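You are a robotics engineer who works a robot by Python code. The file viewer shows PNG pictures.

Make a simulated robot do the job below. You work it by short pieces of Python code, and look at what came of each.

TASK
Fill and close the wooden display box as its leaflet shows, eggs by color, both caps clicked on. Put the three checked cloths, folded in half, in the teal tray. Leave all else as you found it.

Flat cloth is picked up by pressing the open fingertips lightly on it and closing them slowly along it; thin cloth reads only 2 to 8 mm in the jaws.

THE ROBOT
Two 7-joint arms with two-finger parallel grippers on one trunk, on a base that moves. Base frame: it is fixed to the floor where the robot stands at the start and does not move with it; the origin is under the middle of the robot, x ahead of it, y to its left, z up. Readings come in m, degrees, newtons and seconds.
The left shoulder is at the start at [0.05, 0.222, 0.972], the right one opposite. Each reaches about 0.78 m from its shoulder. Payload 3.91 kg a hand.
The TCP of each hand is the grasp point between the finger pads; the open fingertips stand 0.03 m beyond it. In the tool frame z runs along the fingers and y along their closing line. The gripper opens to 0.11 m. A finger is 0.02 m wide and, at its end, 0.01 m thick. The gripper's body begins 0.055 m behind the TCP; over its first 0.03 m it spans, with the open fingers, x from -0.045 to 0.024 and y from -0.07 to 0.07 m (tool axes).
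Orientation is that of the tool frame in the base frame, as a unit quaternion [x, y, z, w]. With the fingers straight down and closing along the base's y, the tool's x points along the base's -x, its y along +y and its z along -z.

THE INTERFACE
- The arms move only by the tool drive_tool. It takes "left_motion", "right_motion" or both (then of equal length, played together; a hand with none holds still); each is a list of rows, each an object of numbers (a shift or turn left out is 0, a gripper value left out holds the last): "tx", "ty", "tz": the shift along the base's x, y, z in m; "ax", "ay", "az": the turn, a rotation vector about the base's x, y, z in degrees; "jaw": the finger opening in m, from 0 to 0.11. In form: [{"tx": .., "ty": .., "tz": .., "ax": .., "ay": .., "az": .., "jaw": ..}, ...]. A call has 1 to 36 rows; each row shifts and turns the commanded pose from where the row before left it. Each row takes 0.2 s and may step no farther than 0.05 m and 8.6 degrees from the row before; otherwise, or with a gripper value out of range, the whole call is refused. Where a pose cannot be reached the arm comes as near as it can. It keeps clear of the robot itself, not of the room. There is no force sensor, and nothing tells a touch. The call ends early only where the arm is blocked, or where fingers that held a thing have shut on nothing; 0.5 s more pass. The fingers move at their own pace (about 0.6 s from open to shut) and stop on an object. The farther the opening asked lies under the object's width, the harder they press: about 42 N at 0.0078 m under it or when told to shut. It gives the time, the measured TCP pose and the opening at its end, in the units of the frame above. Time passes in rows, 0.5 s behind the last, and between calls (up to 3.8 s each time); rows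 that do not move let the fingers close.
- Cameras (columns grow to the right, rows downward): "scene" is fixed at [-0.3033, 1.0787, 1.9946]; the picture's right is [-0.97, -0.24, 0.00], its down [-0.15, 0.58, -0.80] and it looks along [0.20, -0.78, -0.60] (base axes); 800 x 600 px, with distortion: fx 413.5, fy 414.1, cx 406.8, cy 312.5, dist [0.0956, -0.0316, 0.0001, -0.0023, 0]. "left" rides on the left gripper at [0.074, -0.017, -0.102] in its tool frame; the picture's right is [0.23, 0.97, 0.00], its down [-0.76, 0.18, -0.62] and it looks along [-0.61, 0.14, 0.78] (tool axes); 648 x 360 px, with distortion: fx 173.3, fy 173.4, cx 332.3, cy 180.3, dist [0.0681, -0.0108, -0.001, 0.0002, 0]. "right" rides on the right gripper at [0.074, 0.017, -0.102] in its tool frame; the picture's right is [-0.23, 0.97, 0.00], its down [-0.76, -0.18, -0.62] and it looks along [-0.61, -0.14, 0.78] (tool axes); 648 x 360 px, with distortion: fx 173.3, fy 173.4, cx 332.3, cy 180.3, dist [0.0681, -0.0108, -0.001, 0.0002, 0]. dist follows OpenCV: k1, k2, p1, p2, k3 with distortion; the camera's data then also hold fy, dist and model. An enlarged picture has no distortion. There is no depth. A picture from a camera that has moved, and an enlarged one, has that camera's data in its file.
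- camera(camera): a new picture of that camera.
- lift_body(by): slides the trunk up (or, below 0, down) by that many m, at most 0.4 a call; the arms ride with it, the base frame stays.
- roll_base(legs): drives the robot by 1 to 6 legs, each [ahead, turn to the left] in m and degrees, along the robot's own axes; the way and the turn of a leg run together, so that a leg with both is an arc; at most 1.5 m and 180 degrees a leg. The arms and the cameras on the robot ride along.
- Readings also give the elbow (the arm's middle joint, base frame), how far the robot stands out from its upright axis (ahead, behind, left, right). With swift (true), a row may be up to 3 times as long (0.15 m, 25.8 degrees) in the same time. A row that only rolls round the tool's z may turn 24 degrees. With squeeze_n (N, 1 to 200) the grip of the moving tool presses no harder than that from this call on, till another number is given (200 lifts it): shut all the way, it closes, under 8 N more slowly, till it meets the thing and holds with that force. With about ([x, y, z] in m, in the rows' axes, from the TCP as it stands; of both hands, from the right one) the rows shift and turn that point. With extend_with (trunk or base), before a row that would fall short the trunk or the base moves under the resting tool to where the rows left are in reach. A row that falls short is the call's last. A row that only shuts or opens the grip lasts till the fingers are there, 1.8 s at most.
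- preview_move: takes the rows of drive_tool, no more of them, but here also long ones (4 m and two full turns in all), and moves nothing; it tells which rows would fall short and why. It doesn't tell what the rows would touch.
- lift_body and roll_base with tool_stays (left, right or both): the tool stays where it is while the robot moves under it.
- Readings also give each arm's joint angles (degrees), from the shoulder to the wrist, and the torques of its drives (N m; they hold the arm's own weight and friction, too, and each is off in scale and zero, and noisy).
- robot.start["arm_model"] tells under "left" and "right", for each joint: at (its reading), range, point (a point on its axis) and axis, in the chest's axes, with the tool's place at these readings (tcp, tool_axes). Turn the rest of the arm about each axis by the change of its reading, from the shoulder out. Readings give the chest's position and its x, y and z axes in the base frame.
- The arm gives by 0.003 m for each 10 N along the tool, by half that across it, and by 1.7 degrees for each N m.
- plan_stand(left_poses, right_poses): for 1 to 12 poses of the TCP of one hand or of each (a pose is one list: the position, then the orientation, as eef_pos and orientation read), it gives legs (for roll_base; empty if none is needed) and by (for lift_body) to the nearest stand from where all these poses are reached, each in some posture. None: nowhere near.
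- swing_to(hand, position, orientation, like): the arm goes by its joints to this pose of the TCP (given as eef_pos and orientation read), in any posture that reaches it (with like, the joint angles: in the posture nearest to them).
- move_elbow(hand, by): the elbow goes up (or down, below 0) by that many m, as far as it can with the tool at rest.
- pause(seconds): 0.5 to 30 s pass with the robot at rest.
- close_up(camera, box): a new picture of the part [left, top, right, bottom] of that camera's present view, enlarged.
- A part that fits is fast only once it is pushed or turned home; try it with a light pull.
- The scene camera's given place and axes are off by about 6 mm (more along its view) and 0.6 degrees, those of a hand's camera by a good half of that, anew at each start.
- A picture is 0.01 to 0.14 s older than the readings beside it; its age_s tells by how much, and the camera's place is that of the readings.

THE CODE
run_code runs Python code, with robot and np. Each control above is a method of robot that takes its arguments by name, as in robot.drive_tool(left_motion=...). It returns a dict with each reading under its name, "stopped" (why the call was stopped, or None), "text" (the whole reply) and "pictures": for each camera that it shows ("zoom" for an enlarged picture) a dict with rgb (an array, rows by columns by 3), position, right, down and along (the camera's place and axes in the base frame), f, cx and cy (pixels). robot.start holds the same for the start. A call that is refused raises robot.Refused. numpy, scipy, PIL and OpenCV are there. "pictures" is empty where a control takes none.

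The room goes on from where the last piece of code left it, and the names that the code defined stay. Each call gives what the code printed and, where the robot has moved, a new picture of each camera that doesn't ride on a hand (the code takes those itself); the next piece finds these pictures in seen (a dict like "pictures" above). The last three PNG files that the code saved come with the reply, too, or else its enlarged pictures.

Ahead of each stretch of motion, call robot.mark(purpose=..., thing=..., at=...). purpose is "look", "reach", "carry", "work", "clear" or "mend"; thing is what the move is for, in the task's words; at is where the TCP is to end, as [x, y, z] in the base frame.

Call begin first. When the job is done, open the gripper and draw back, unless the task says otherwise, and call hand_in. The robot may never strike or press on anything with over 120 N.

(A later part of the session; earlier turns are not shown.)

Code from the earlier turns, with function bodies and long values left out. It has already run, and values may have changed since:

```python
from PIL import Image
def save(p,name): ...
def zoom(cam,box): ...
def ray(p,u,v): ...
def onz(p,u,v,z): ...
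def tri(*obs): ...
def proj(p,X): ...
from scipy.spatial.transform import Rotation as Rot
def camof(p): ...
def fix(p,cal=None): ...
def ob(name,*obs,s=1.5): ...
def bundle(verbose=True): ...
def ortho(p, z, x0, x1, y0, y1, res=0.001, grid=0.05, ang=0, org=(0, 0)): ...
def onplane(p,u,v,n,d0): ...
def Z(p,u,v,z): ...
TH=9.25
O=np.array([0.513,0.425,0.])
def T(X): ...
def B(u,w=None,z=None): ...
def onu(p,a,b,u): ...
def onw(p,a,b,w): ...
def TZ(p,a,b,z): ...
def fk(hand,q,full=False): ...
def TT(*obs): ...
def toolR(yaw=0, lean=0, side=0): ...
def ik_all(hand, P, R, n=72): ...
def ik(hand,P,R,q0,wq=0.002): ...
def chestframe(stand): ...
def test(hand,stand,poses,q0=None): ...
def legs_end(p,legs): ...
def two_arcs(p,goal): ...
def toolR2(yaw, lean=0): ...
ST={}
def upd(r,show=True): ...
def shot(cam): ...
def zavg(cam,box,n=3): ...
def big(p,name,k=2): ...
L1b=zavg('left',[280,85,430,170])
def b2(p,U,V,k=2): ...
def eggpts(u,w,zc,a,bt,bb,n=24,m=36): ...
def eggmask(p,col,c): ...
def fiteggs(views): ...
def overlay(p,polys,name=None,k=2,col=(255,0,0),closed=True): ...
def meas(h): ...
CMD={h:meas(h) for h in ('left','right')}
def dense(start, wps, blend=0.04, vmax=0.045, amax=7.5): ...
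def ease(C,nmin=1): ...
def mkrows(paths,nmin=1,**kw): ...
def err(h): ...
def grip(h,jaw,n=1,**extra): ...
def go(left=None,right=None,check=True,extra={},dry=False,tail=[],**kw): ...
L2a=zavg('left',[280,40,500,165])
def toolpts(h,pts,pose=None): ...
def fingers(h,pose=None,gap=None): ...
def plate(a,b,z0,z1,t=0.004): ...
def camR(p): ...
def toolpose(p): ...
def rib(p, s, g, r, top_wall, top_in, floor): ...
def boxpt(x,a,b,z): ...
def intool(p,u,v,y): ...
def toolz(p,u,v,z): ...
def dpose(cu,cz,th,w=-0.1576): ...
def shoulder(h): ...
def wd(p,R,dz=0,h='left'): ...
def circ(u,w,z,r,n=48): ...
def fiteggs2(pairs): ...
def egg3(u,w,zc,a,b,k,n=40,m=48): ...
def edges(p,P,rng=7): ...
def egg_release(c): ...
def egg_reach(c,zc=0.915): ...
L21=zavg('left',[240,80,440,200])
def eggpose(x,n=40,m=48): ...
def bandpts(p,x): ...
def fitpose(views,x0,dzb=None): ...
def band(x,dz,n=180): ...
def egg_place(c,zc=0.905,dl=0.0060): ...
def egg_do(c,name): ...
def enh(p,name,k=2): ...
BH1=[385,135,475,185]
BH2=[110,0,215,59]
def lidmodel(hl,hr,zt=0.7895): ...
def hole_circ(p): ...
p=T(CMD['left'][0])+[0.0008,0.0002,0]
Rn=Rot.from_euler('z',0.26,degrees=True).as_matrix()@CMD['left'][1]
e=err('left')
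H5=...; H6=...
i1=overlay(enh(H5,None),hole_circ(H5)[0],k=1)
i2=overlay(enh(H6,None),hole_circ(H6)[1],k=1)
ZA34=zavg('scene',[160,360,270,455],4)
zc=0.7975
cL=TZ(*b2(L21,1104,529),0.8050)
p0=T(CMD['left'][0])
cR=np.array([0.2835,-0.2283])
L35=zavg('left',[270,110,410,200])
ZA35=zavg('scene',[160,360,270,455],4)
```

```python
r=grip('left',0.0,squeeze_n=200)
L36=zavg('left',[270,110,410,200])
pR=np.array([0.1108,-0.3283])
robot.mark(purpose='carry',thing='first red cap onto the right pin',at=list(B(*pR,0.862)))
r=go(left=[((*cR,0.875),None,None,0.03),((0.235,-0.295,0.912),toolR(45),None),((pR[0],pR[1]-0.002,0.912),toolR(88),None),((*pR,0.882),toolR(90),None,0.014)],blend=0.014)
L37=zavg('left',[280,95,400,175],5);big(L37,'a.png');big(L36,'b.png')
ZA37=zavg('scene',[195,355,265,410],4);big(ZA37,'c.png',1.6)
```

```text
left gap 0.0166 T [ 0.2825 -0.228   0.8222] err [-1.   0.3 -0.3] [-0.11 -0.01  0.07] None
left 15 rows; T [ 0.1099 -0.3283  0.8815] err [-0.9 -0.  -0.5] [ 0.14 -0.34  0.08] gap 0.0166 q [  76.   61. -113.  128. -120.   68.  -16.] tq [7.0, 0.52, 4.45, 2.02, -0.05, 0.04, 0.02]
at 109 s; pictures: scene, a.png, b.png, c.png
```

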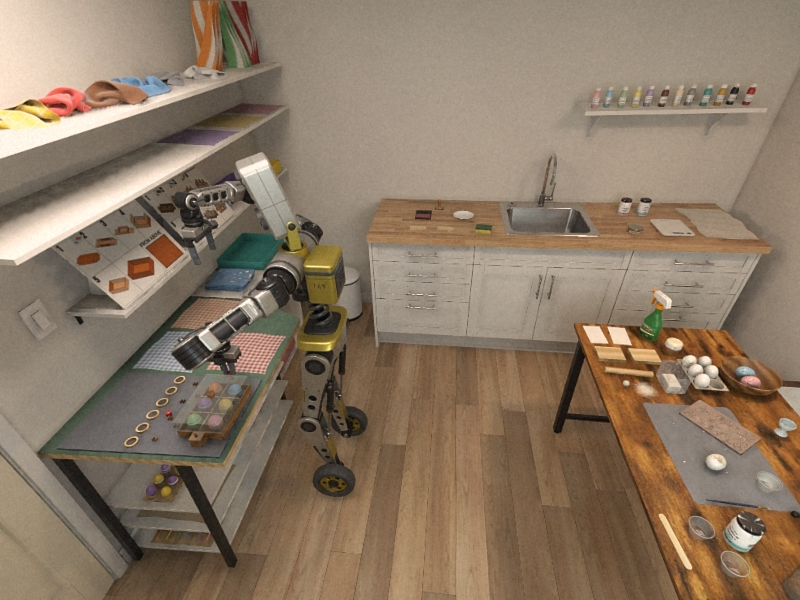

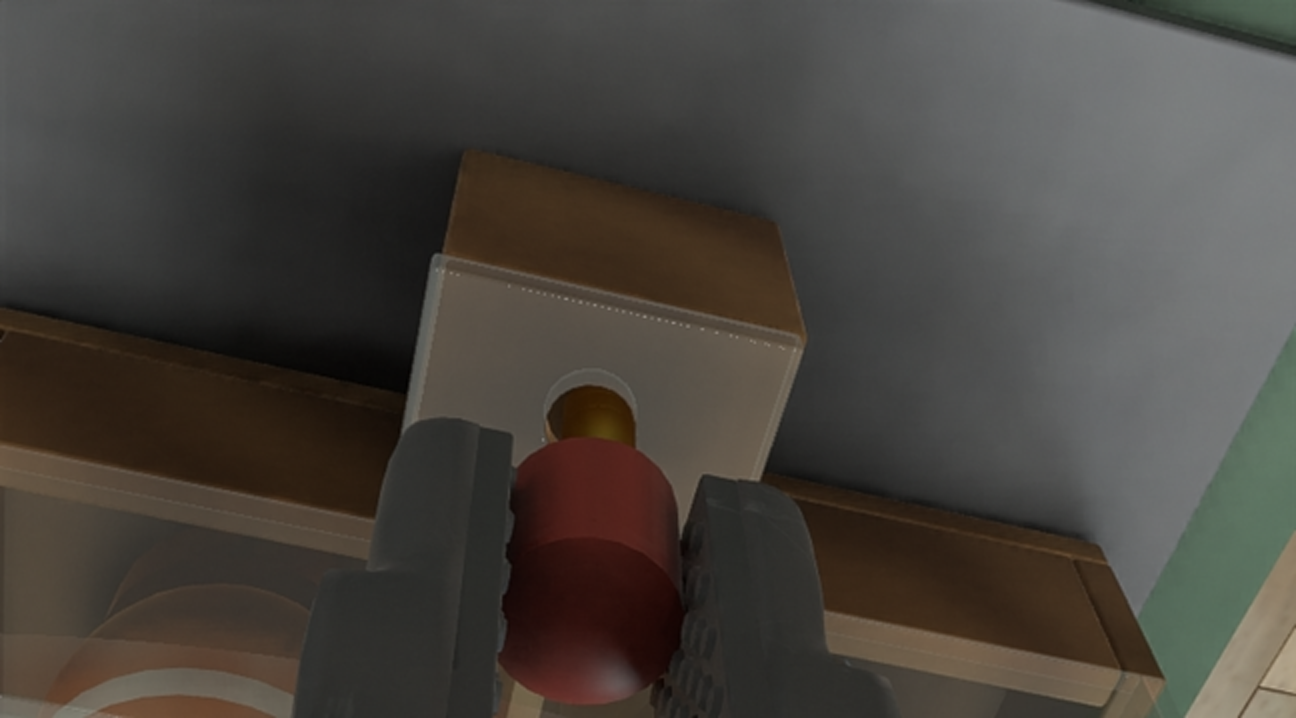

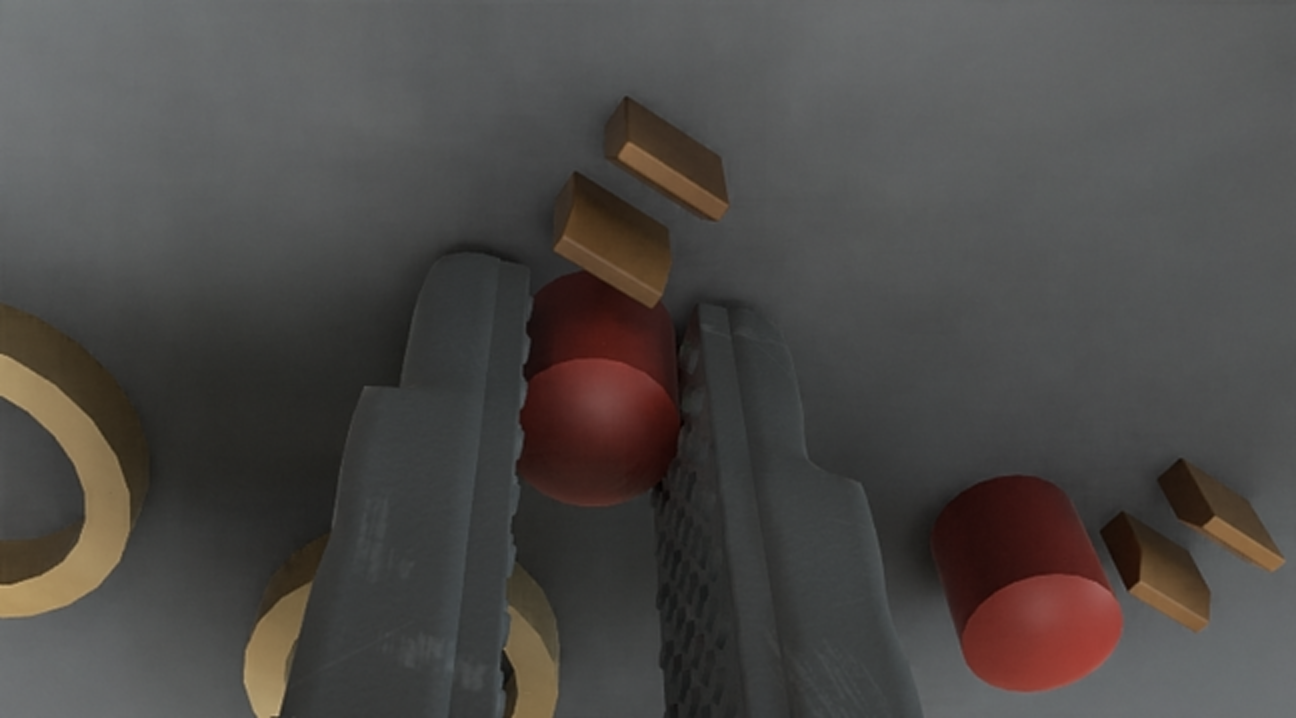

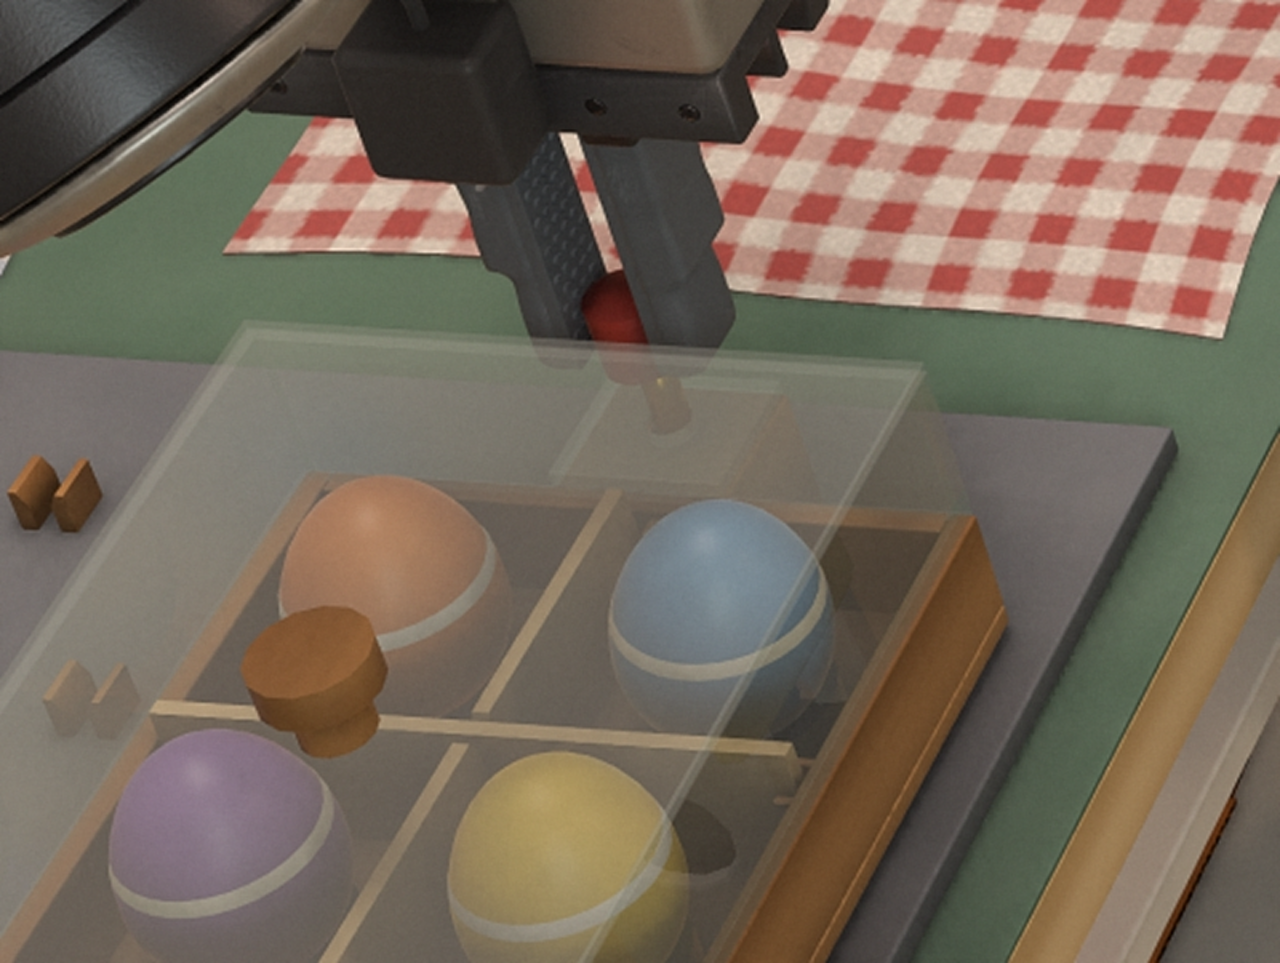

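```python
dz=0.8815-0.8222
c=TZ(*b2(L37,593,621),0.805+dz);print('cap',c)
print('pin base front',TZ(*b2(L37,599,384),0.8212),'sides',TZ(*b2(L37,635,425),0.8225),TZ(*b2(L37,563,415),0.8225))
print('lug',TZ(*b2(L37,443,253),0.8212),TZ(*b2(L37,805,335),0.8212))
_=overlay(L37,[circ(*c[:2],z+dz,0.009) for z in (0.805,0.7865)]+[circ(0.1102,-0.328,z,0.004) for z in (0.8212,0.837)],'a.png')
TQ0=np.array(ST['left_joint torques']);print(TQ0)
```

```text
cap [ 0.1095 -0.3282  0.8643]
pin base front [ 0.1096 -0.331   0.8212] sides [ 0.1047 -0.3277  0.8225] [ 0.1127 -0.3271  0.8225]
lug [ 0.1288 -0.3415  0.8212] [ 0.0893 -0.3415  0.8212]
[ 7.    0.52  4.45  2.02 -0.05  0.04  0.02]
at 109 s; pictures: a.png
```

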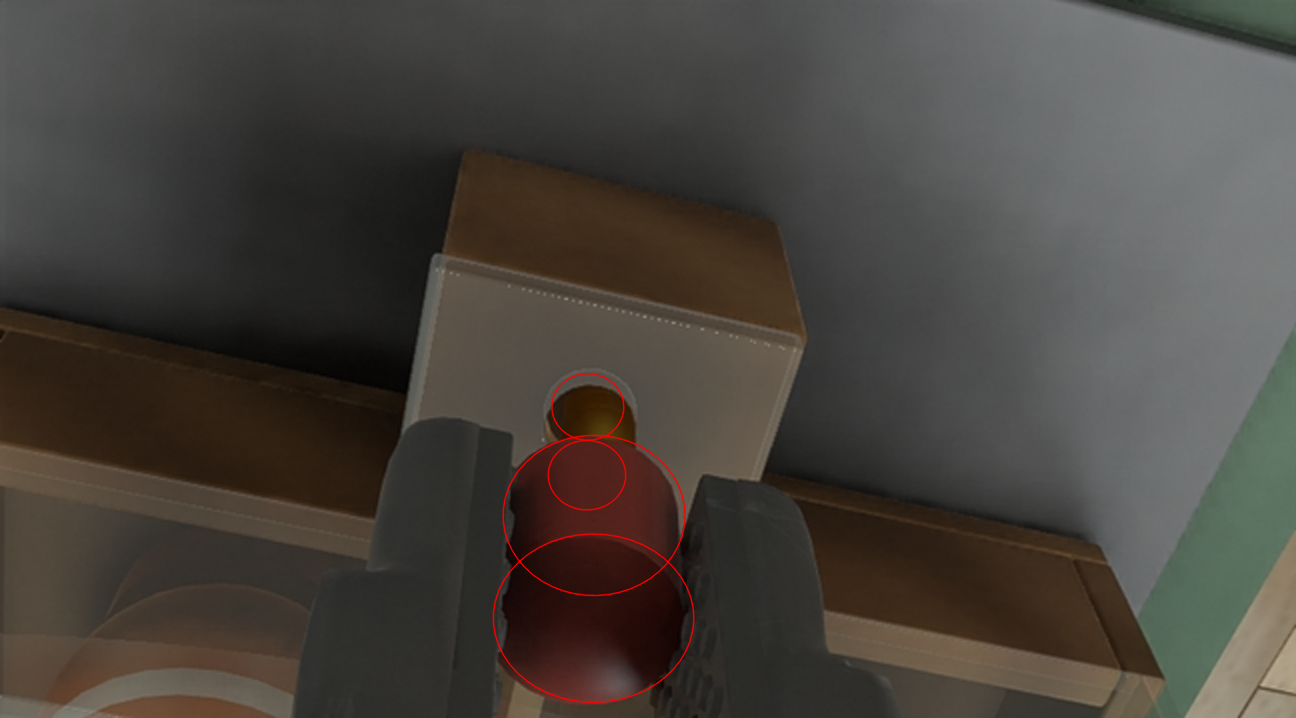

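```python
robot.mark(purpose='work',thing='press the first red cap home',at=list(B(*pR,0.861)))
p=T(CMD['left'][0])+[-0.0007,0.0008,0]
r=go(left=[((p[0],p[1],0.880),None,None,0.002),((p[0],p[1],0.871),None,None,0.004)],blend=0.001)
if err('left')[0][2]<1.0:
    r=go(left=[((p[0],p[1],0.860),None,None,0.004)])
L38=zavg('left',[280,95,400,175],5);big(L38,'a.png')
```

```text
left 5 rows; T [ 0.1091 -0.3281  0.8714] err [-1.  -0.6  0.4] [-0.1  -0.24 -0.01] gap 0.0166 q [  74.   61. -114.  127. -121.   66.  -16.] tq [5.99, 1.81, 4.26, 1.46, -0.38, 0.37, 0.04]
left 5 rows; T [ 0.1091 -0.3281  0.8635] err [-1.  -0.6  3.5] [-0.1  -0.24 -0.01] gap 0.0166 q [  73.   60. -114.  126. -122.   65.  -16.] tq [4.95, 0.84, 3.19, -0.54, -0.55, 0.33, 0.08]
at 112 s; pictures: scene, a.png
```

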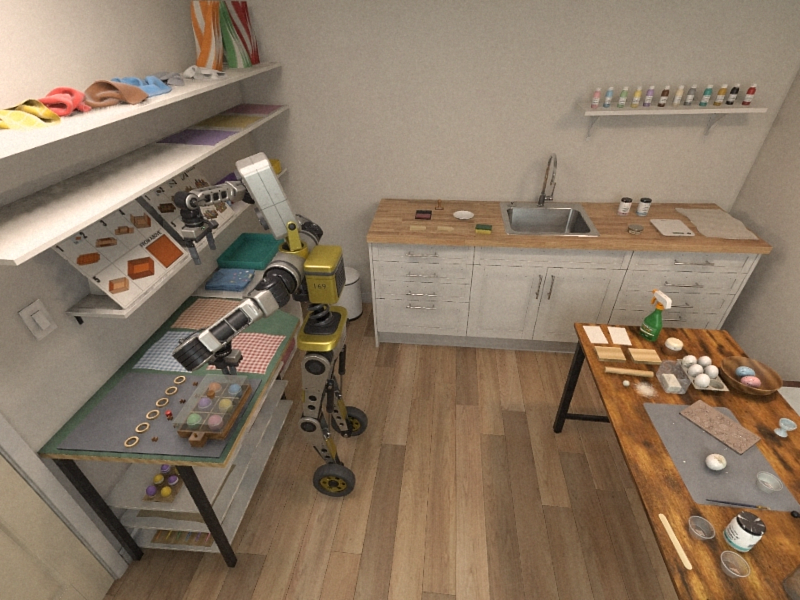

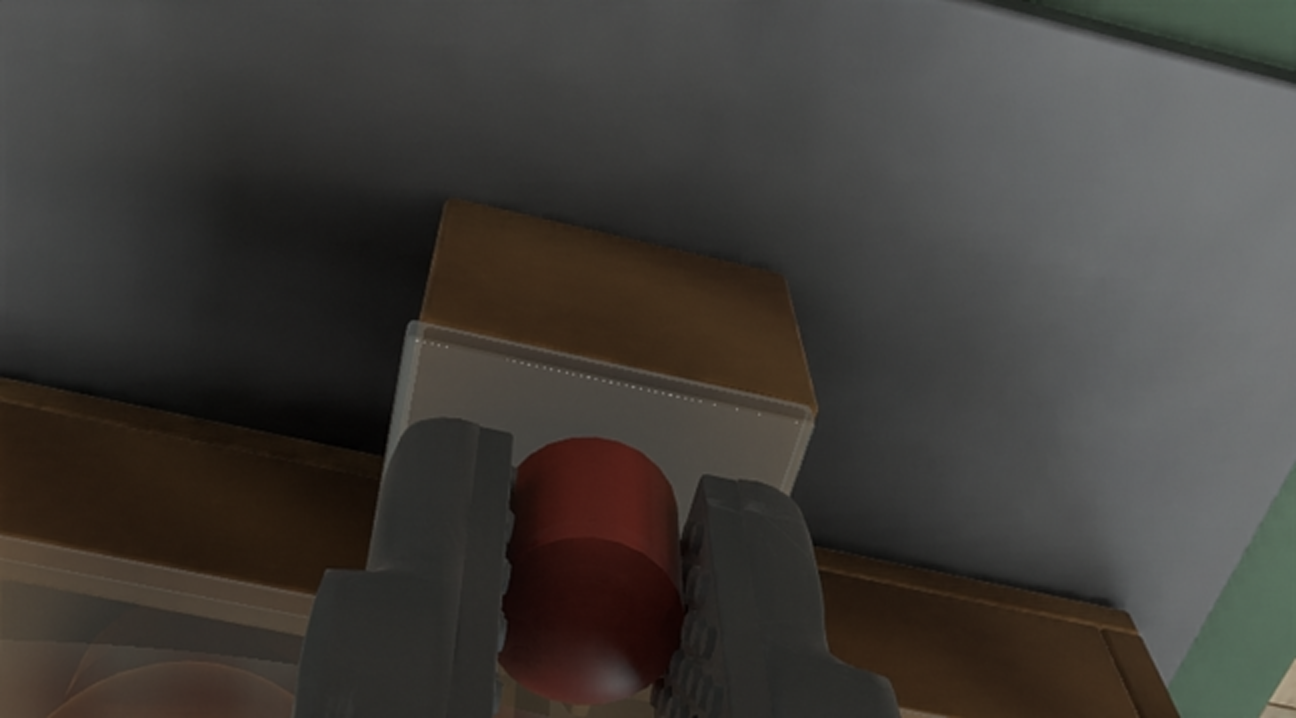

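```python
r=go(left=[((p[0],p[1],0.854),None,None,0.003)])
L39=zavg('left',[280,95,400,175],5);big(L39,'a.png');print(T(toolpose(L39)[0]),T(toolpose(L38)[0]))
```

```text
left 4 rows; T [ 0.1088 -0.3286  0.8624] err [-1.3 -1.1  8.4] [ 0.05 -0.41 -0.08] gap 0.0166 q [  73.   60. -114.  126. -122.   65.  -16.] tq [3.46, 0.36, 1.18, -1.52, -0.68, -0.24, 0.1]
[ 0.1095 -0.3285  0.8619] [ 0.1099 -0.328   0.8631]
at 113 s; pictures: scene, a.png
```

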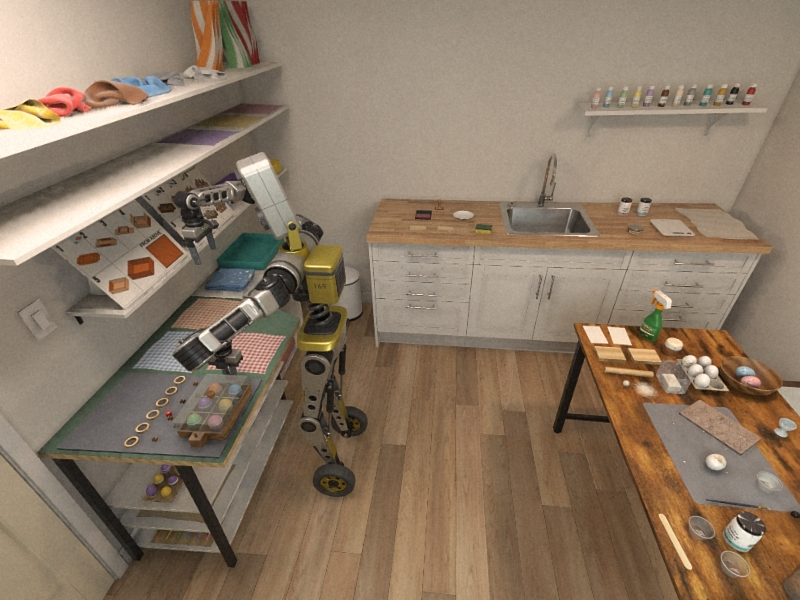

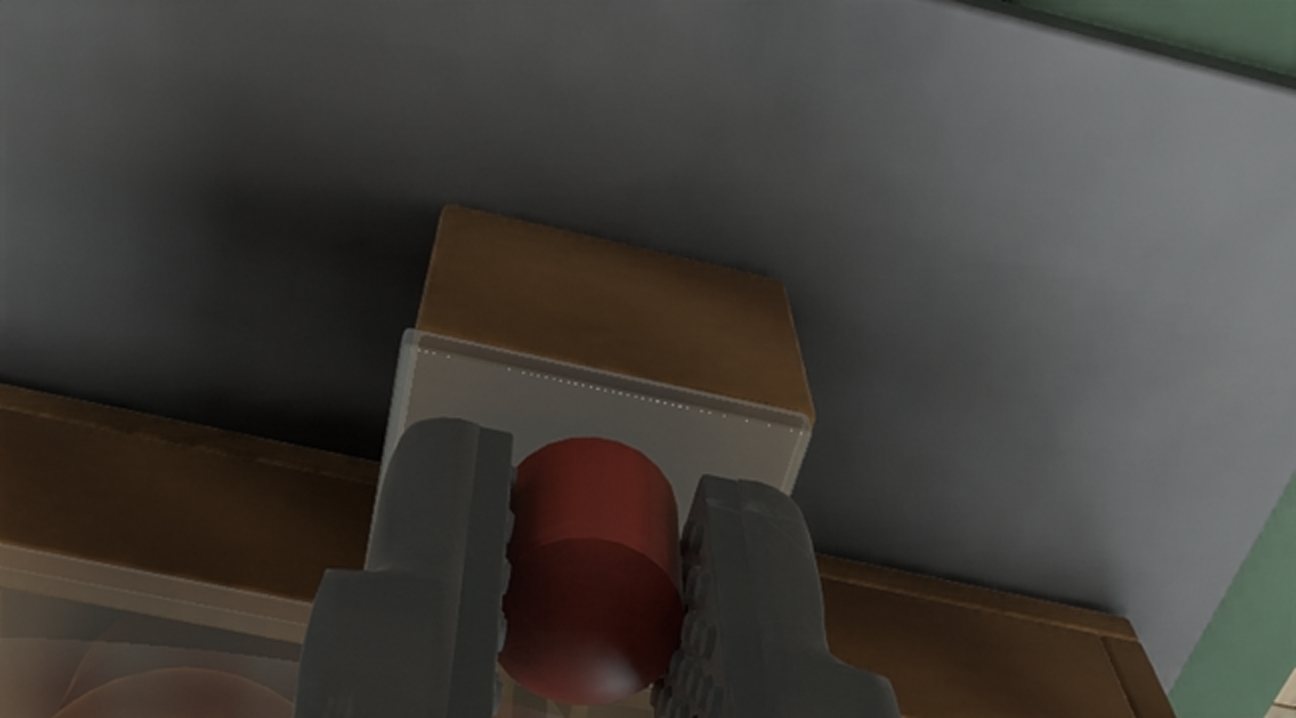

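```python
r=go(left=[((p[0],p[1],0.8505),None,None,0.003)])
L40=zavg('left',[280,95,400,175],5);print(T(toolpose(L40)[0]))
zs=T(meas('left')[0])[2]
r=go(left=[((p[0],p[1],zs+0.003),None,None,0.005)])
L41=zavg('left',[280,95,400,175],5);print(T(toolpose(L41)[0]))
big(L40,'a.png');big(L41,'b.png')
```

```text
left 2 rows; T [ 0.1088 -0.3287  0.8623] err [-1.3 -1.2 11.8] [ 0.05 -0.41 -0.08] gap 0.0166 q [  73.   60. -114.  126. -122.   65.  -16.] tq [1.15, -0.77, -0.03, -3.14, -0.88, -0.8, 0.02]
[ 0.1095 -0.3287  0.8619]
left 5 rows; T [ 0.1093 -0.3281  0.8639] err [-0.8 -0.6 -1.4] [-0.19 -0.31 -0.01] gap 0.0166 q [  73.   60. -113.  126. -122.   66.  -16.] tq [7.96, 2.34, 5.31, 1.9, -0.28, 0.65, 0.04]
[ 0.1102 -0.328   0.8635]
at 115 s; pictures: scene, a.png, b.png
```

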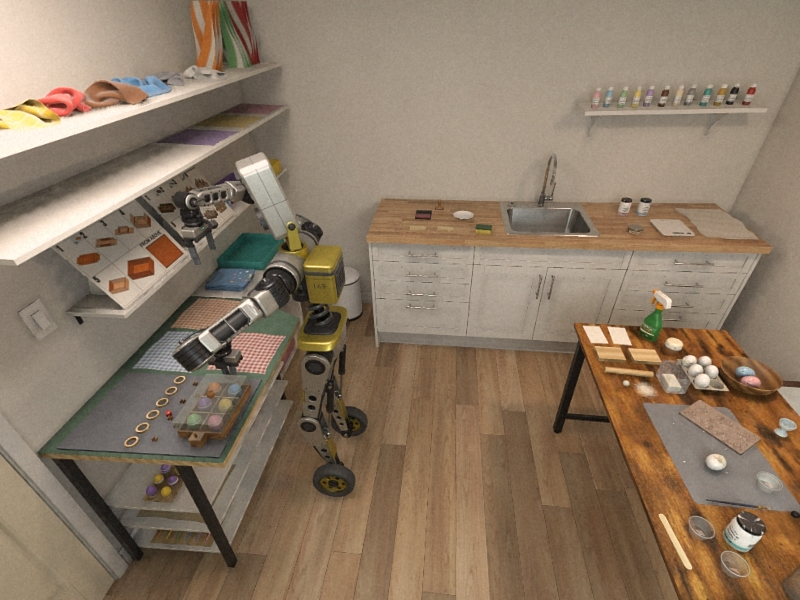

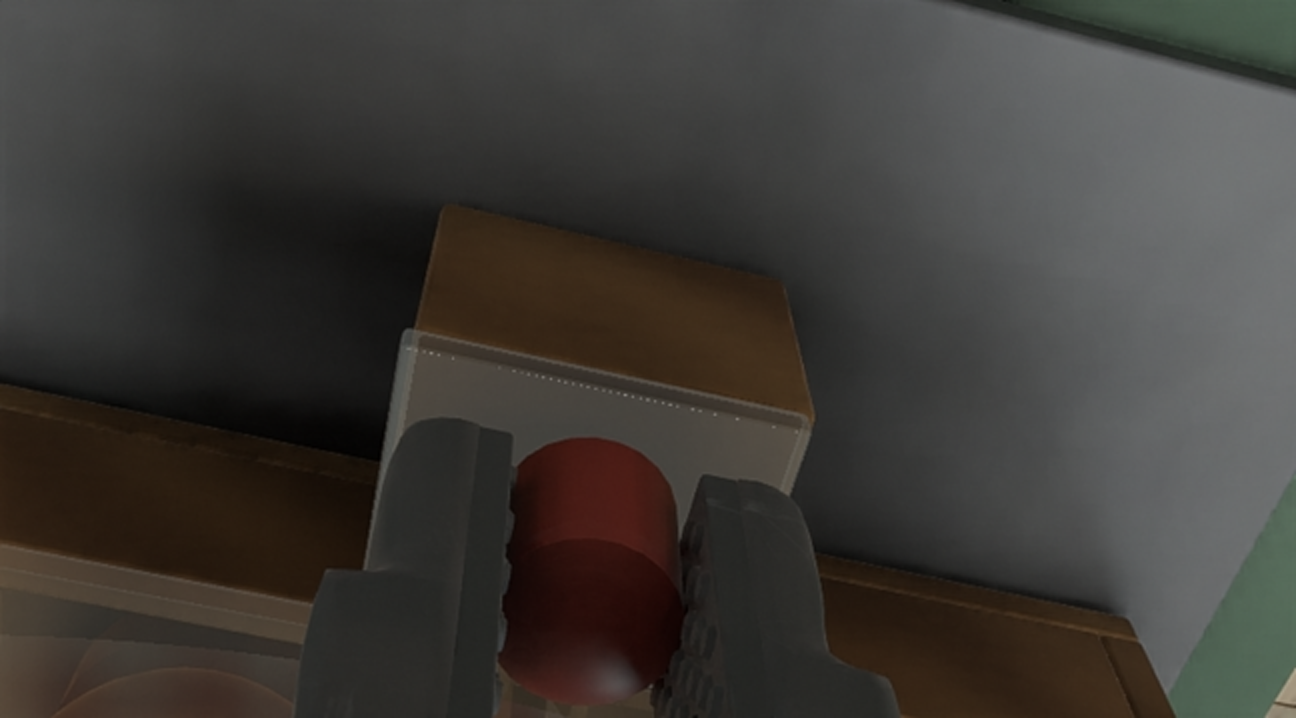

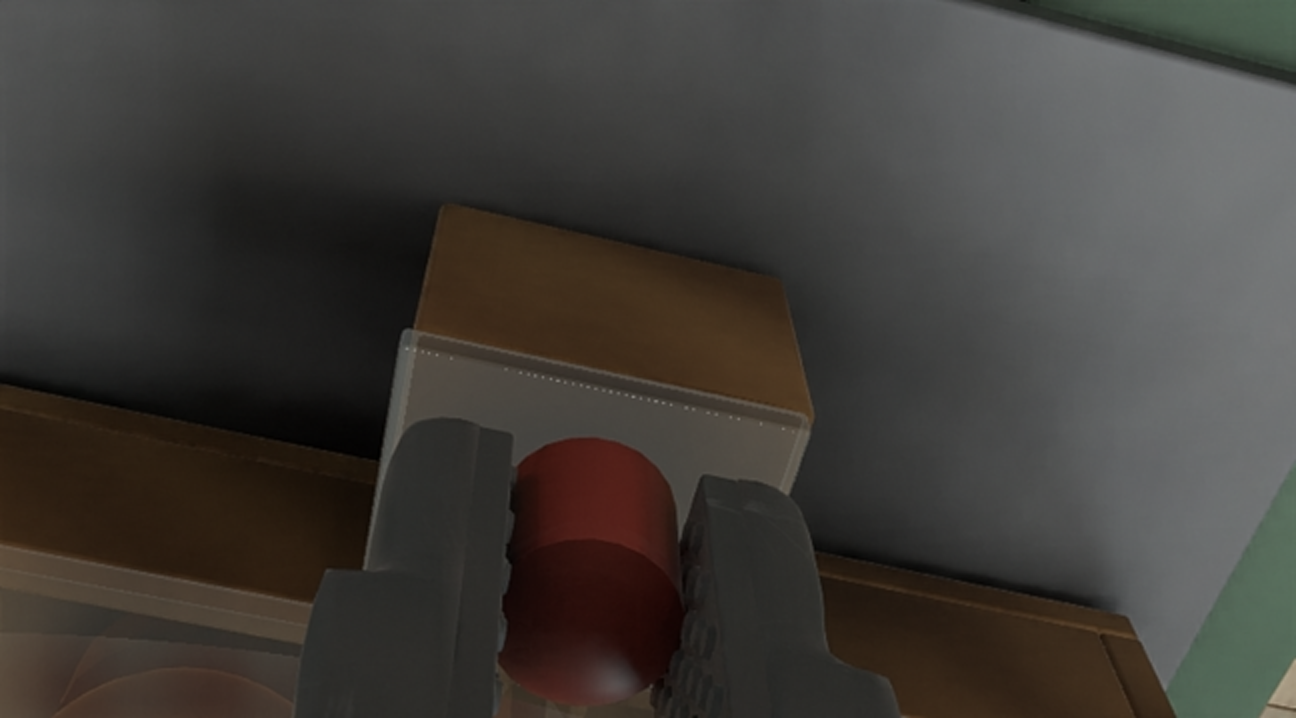

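```python
robot.mark(purpose='clear',thing='first red cap',at=list(B(p[0],p[1],0.91)))
r=go(left=[((p[0],p[1],0.8618),None,None,0.003)],tail=[{},{'jaw':0.031}])
cL=np.array([0.2786,-0.1702])
robot.mark(purpose='reach',thing='second red cap',at=list(B(*cL,0.8225)))
r=go(left=[((p[0],p[1]-0.001,0.915),None,None,0.025),((0.215,-0.27,0.915),toolR(100),None),((*cL,0.895),toolR(115),None),((*cL,0.86),None,None,0.03),((*cL,0.8225),None,None,0.016)],blend=0.018)
L42=zavg('left',[270,110,410,200]);_=overlay(L42,fingers('left')+[circ(0.278,-0.1702,z,0.009) for z in (0.805,0.786)],'a.png')
ZA42=zavg('scene',[160,360,270,455],4);big(ZA42,'b.png',1.6)
```

```text
left 4 rows; T [ 0.1094 -0.327   0.8619] err [-0.7  0.5  0.1] [-0.07  0.09 -0.01] gap 0.0303 q [  73.   60. -113.  126. -122.   65.  -16.] tq [6.88, 1.3, 4.42, 2.37, -0.08, 0.08, 0.01]
left 13 rows; T [ 0.2779 -0.1694  0.822 ] err [-0.7  0.8 -0.5] [-0.23 -0.11 -0.2 ] gap 0.0303 q [  71.   54. -106.   73.  -92.   56.  -45.] tq [9.91, 1.29, 4.94, -0.45, -0.13, -0.01, 0.06]
at 119 s; pictures: scene, a.png, b.png
```

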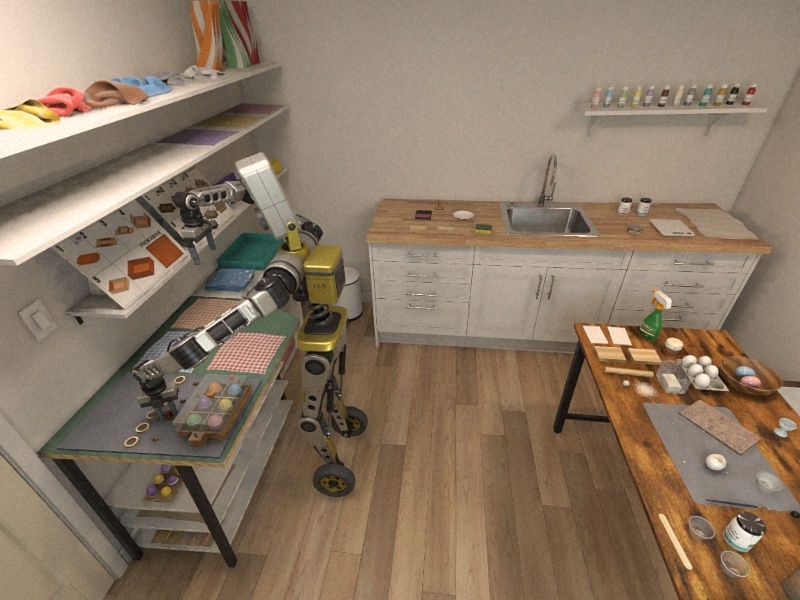

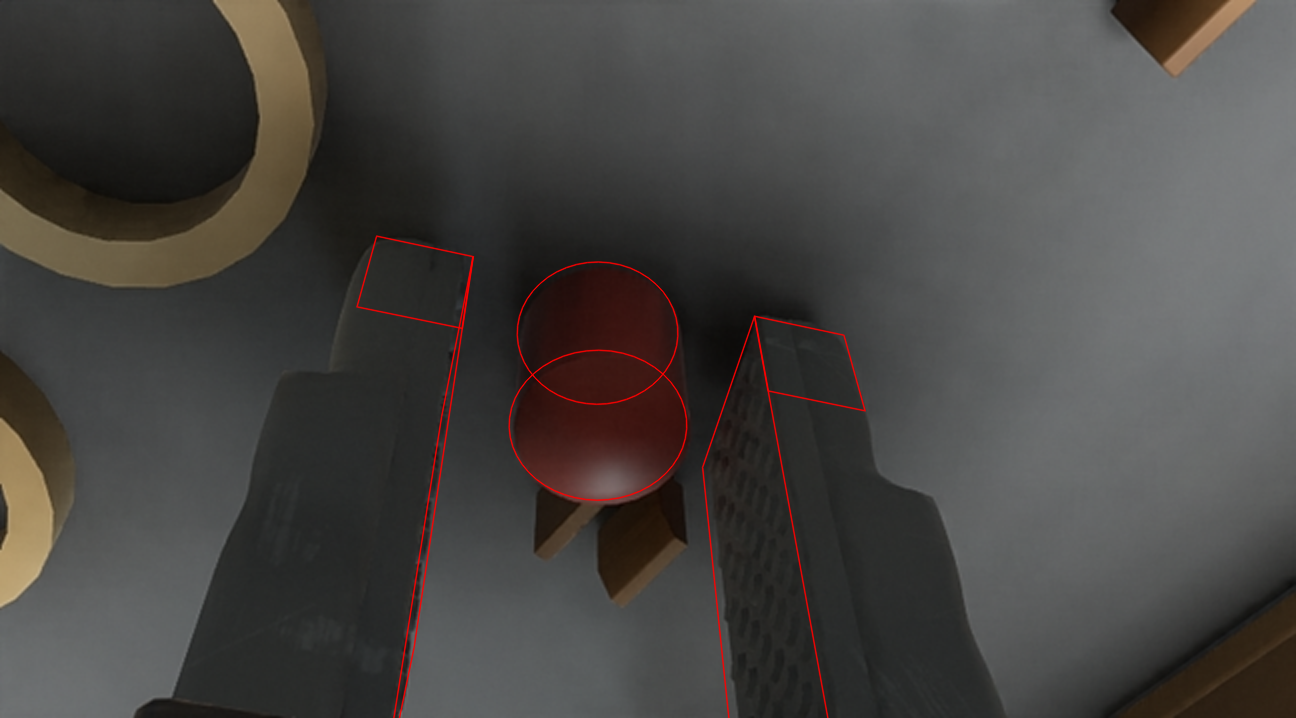

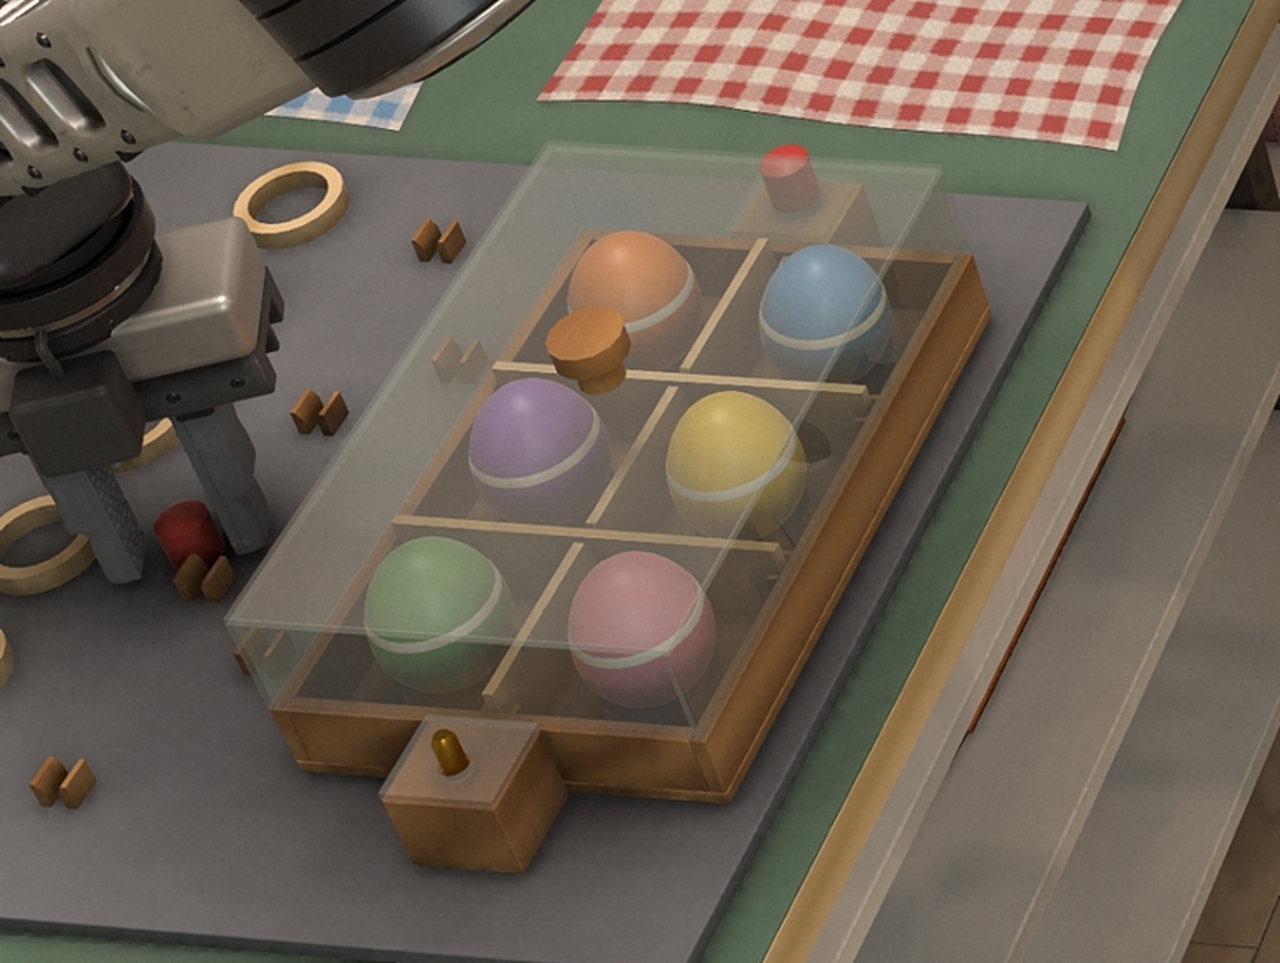

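```python
r=grip('left',0.0);GP=T(meas('left')[0])
pL=np.array([0.1106,-0.0604])
robot.mark(purpose='carry',thing='second red cap onto the left pin',at=list(B(*pL,0.862)))
r=go(left=[((*cL,0.875),None,None,0.03),((0.225,-0.105,0.912),toolR(104),None),((pL[0],pL[1]+0.002,0.912),toolR(91),None),((*pL,0.882),toolR(90),None,0.014)],blend=0.014)
L43=zavg('left',[280,95,400,175],5);big(L43,'a.png')
ZA43=zavg('scene',[165,405,235,460],4);big(ZA43,'c.png',1.6)
```

```text
left gap 0.0163 T [ 0.278  -0.1694  0.822 ] err [-0.6  0.8 -0.5] [-0.23 -0.11 -0.2 ] None
left 10 rows; T [ 0.1098 -0.0603  0.882 ] err [-0.8  0.1  0. ] [-0.26 -0.22  0.24] gap 0.0163 q [  73.   93. -107.  102.  -96.   57.  -80.] tq [3.63, 2.98, 5.13, -0.33, -0.04, -0.03, 0.08]
at 122 s; pictures: scene, a.png, c.png
```

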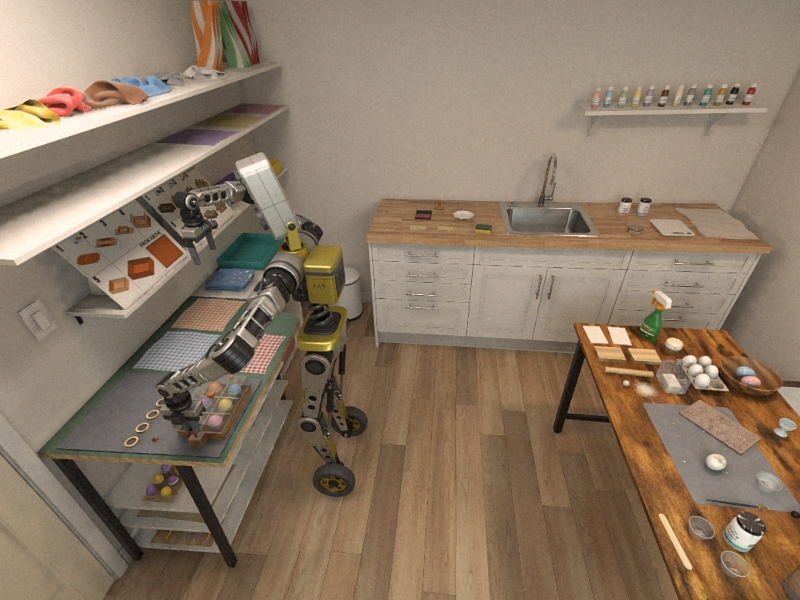

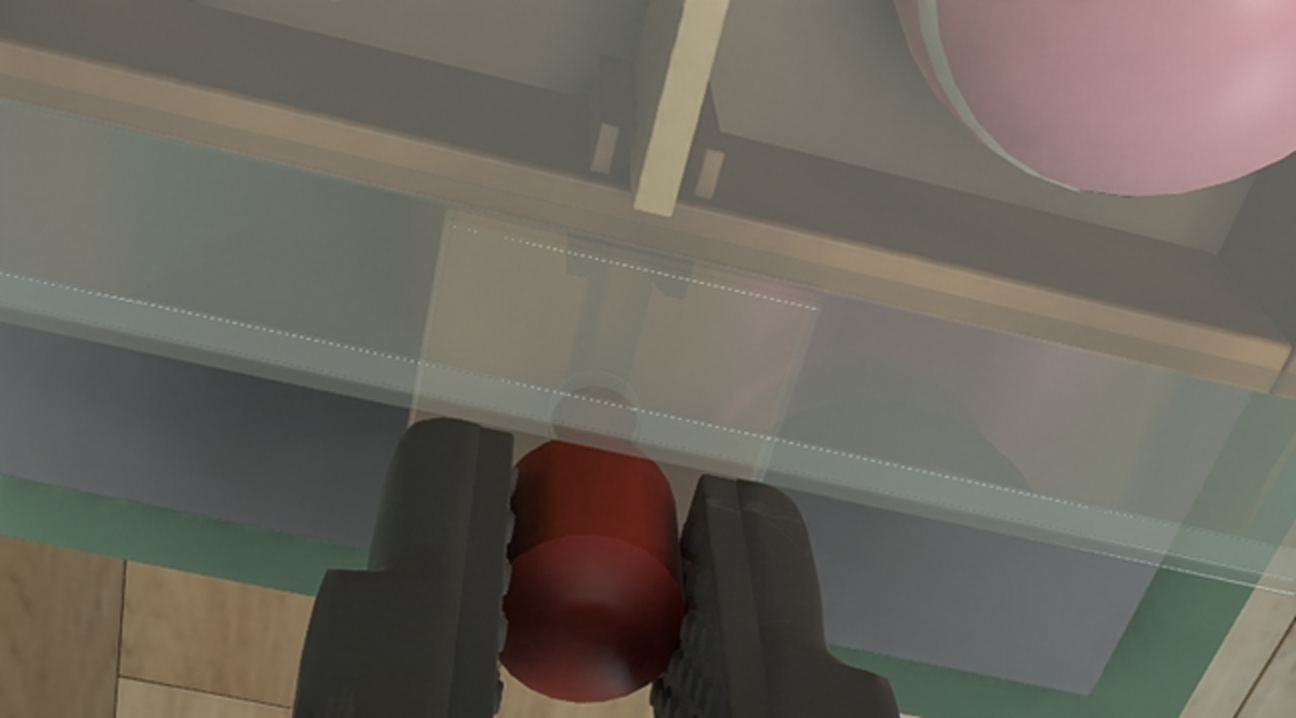

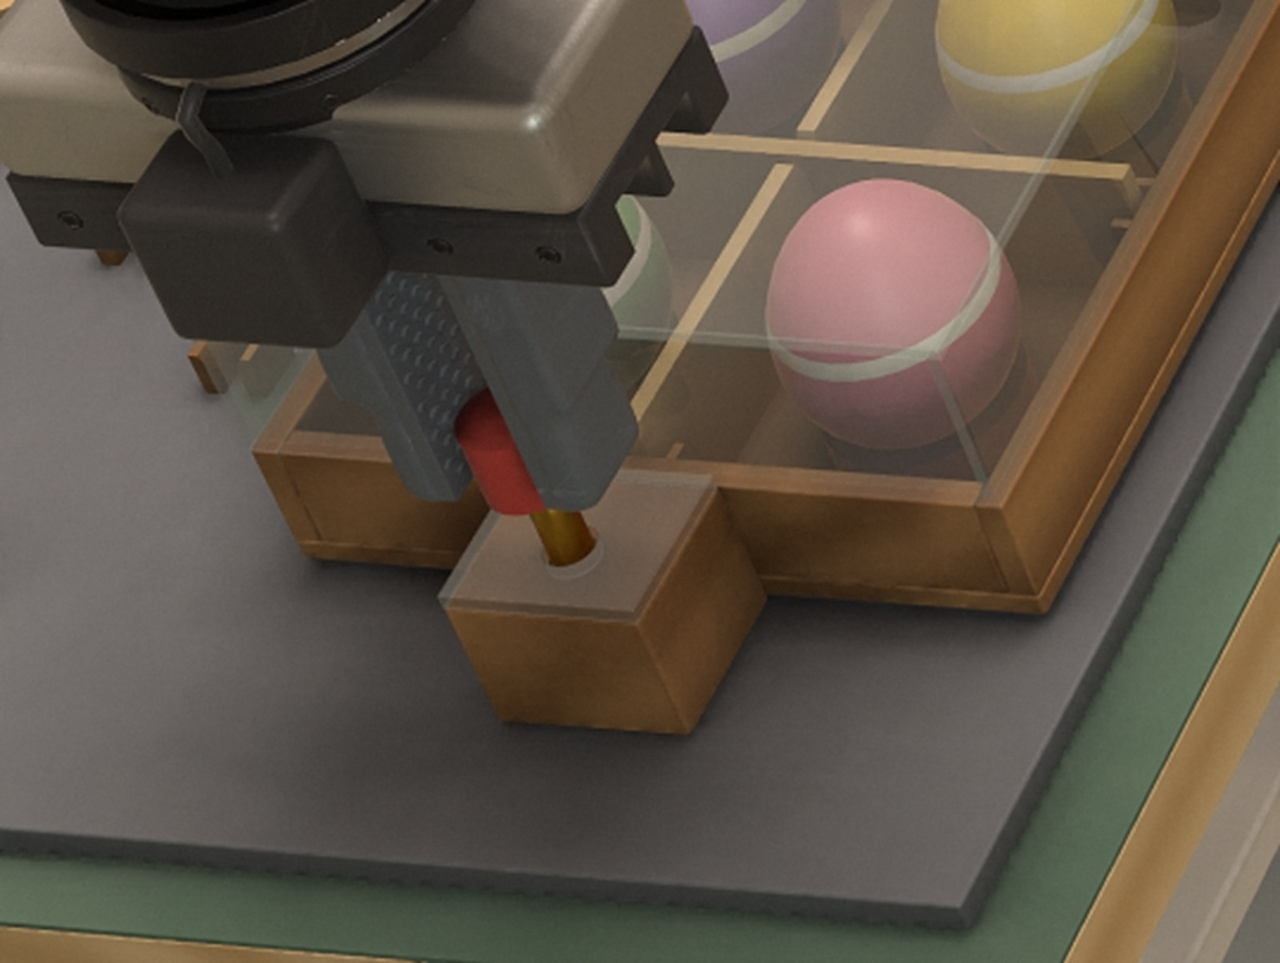

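```python
dz=T(meas('left')[0])[2]-GP[2]
c=TZ(*b2(L43,593,618),0.805+dz);f_=TZ(*b2(L43,596,386),0.8212)
ribs=[TZ(*b2(L43,*uv),0.8201) for uv in [(591,170),(610,173),(695,195),(713,199)]]
print('cap',c,'pin front',f_,'ribs',ribs)
pin=np.array([np.mean([r_[0] for r_ in ribs]),0.5*(f_[1]+0.004+np.mean([r_[1] for r_ in ribs])+0.025)]);print(pin)
d=pin-c[:2];print(d);assert np.abs(d).max()<0.002
robot.mark(purpose='work',thing='press the second red cap home',at=list(B(*pL,0.861)))
p=T(CMD['left'][0])+[d[0],d[1],0]
r=go(left=[((p[0],p[1],0.880),None,None,0.002),((p[0],p[1],0.871),None,None,0.004)],blend=0.001)
if err('left')[0][2]<1.2:
    r=go(left=[((p[0],p[1],0.8515),None,None,0.004)])
L44=zavg('left',[280,95,400,175],4);big(L44,'a.png')
ZA44=zavg('scene',[165,405,235,460],4);big(ZA44,'c.png',1.6)
```

```text
cap [ 0.1095 -0.0608  0.865 ] pin front [ 0.1097 -0.0628  0.8212] ribs [array([ 0.1156, -0.0852,  0.8201]), array([ 0.1136, -0.0853,  0.8201]), array([ 0.1046, -0.0852,  0.8201]), array([ 0.1027, -0.0852,  0.8201])]
[ 0.1091 -0.0595]
[-0.0004  0.0013]
left 5 rows; T [ 0.1093 -0.0594  0.8715] err [-0.9 -0.4  0.5] [-0.41 -0.05  0.41] gap 0.0163 q [  72.   92. -108.  100.  -96.   55.  -80.] tq [3.51, 2.33, 5.36, -1.44, -0.42, -0.21, -0.01]
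left 7 rows; T [ 0.1091 -0.06    0.8623] err [-1.1 -0.9 10.8] [-0.17 -0.15  0.41] gap 0.0163 q [  70.   90. -108.   99.  -96.   53.  -80.] tq [-0.45, -0.81, 0.86, -2.07, -0.66, -1.52, 0.1]
at 125 s; pictures: scene, a.png, c.png
```

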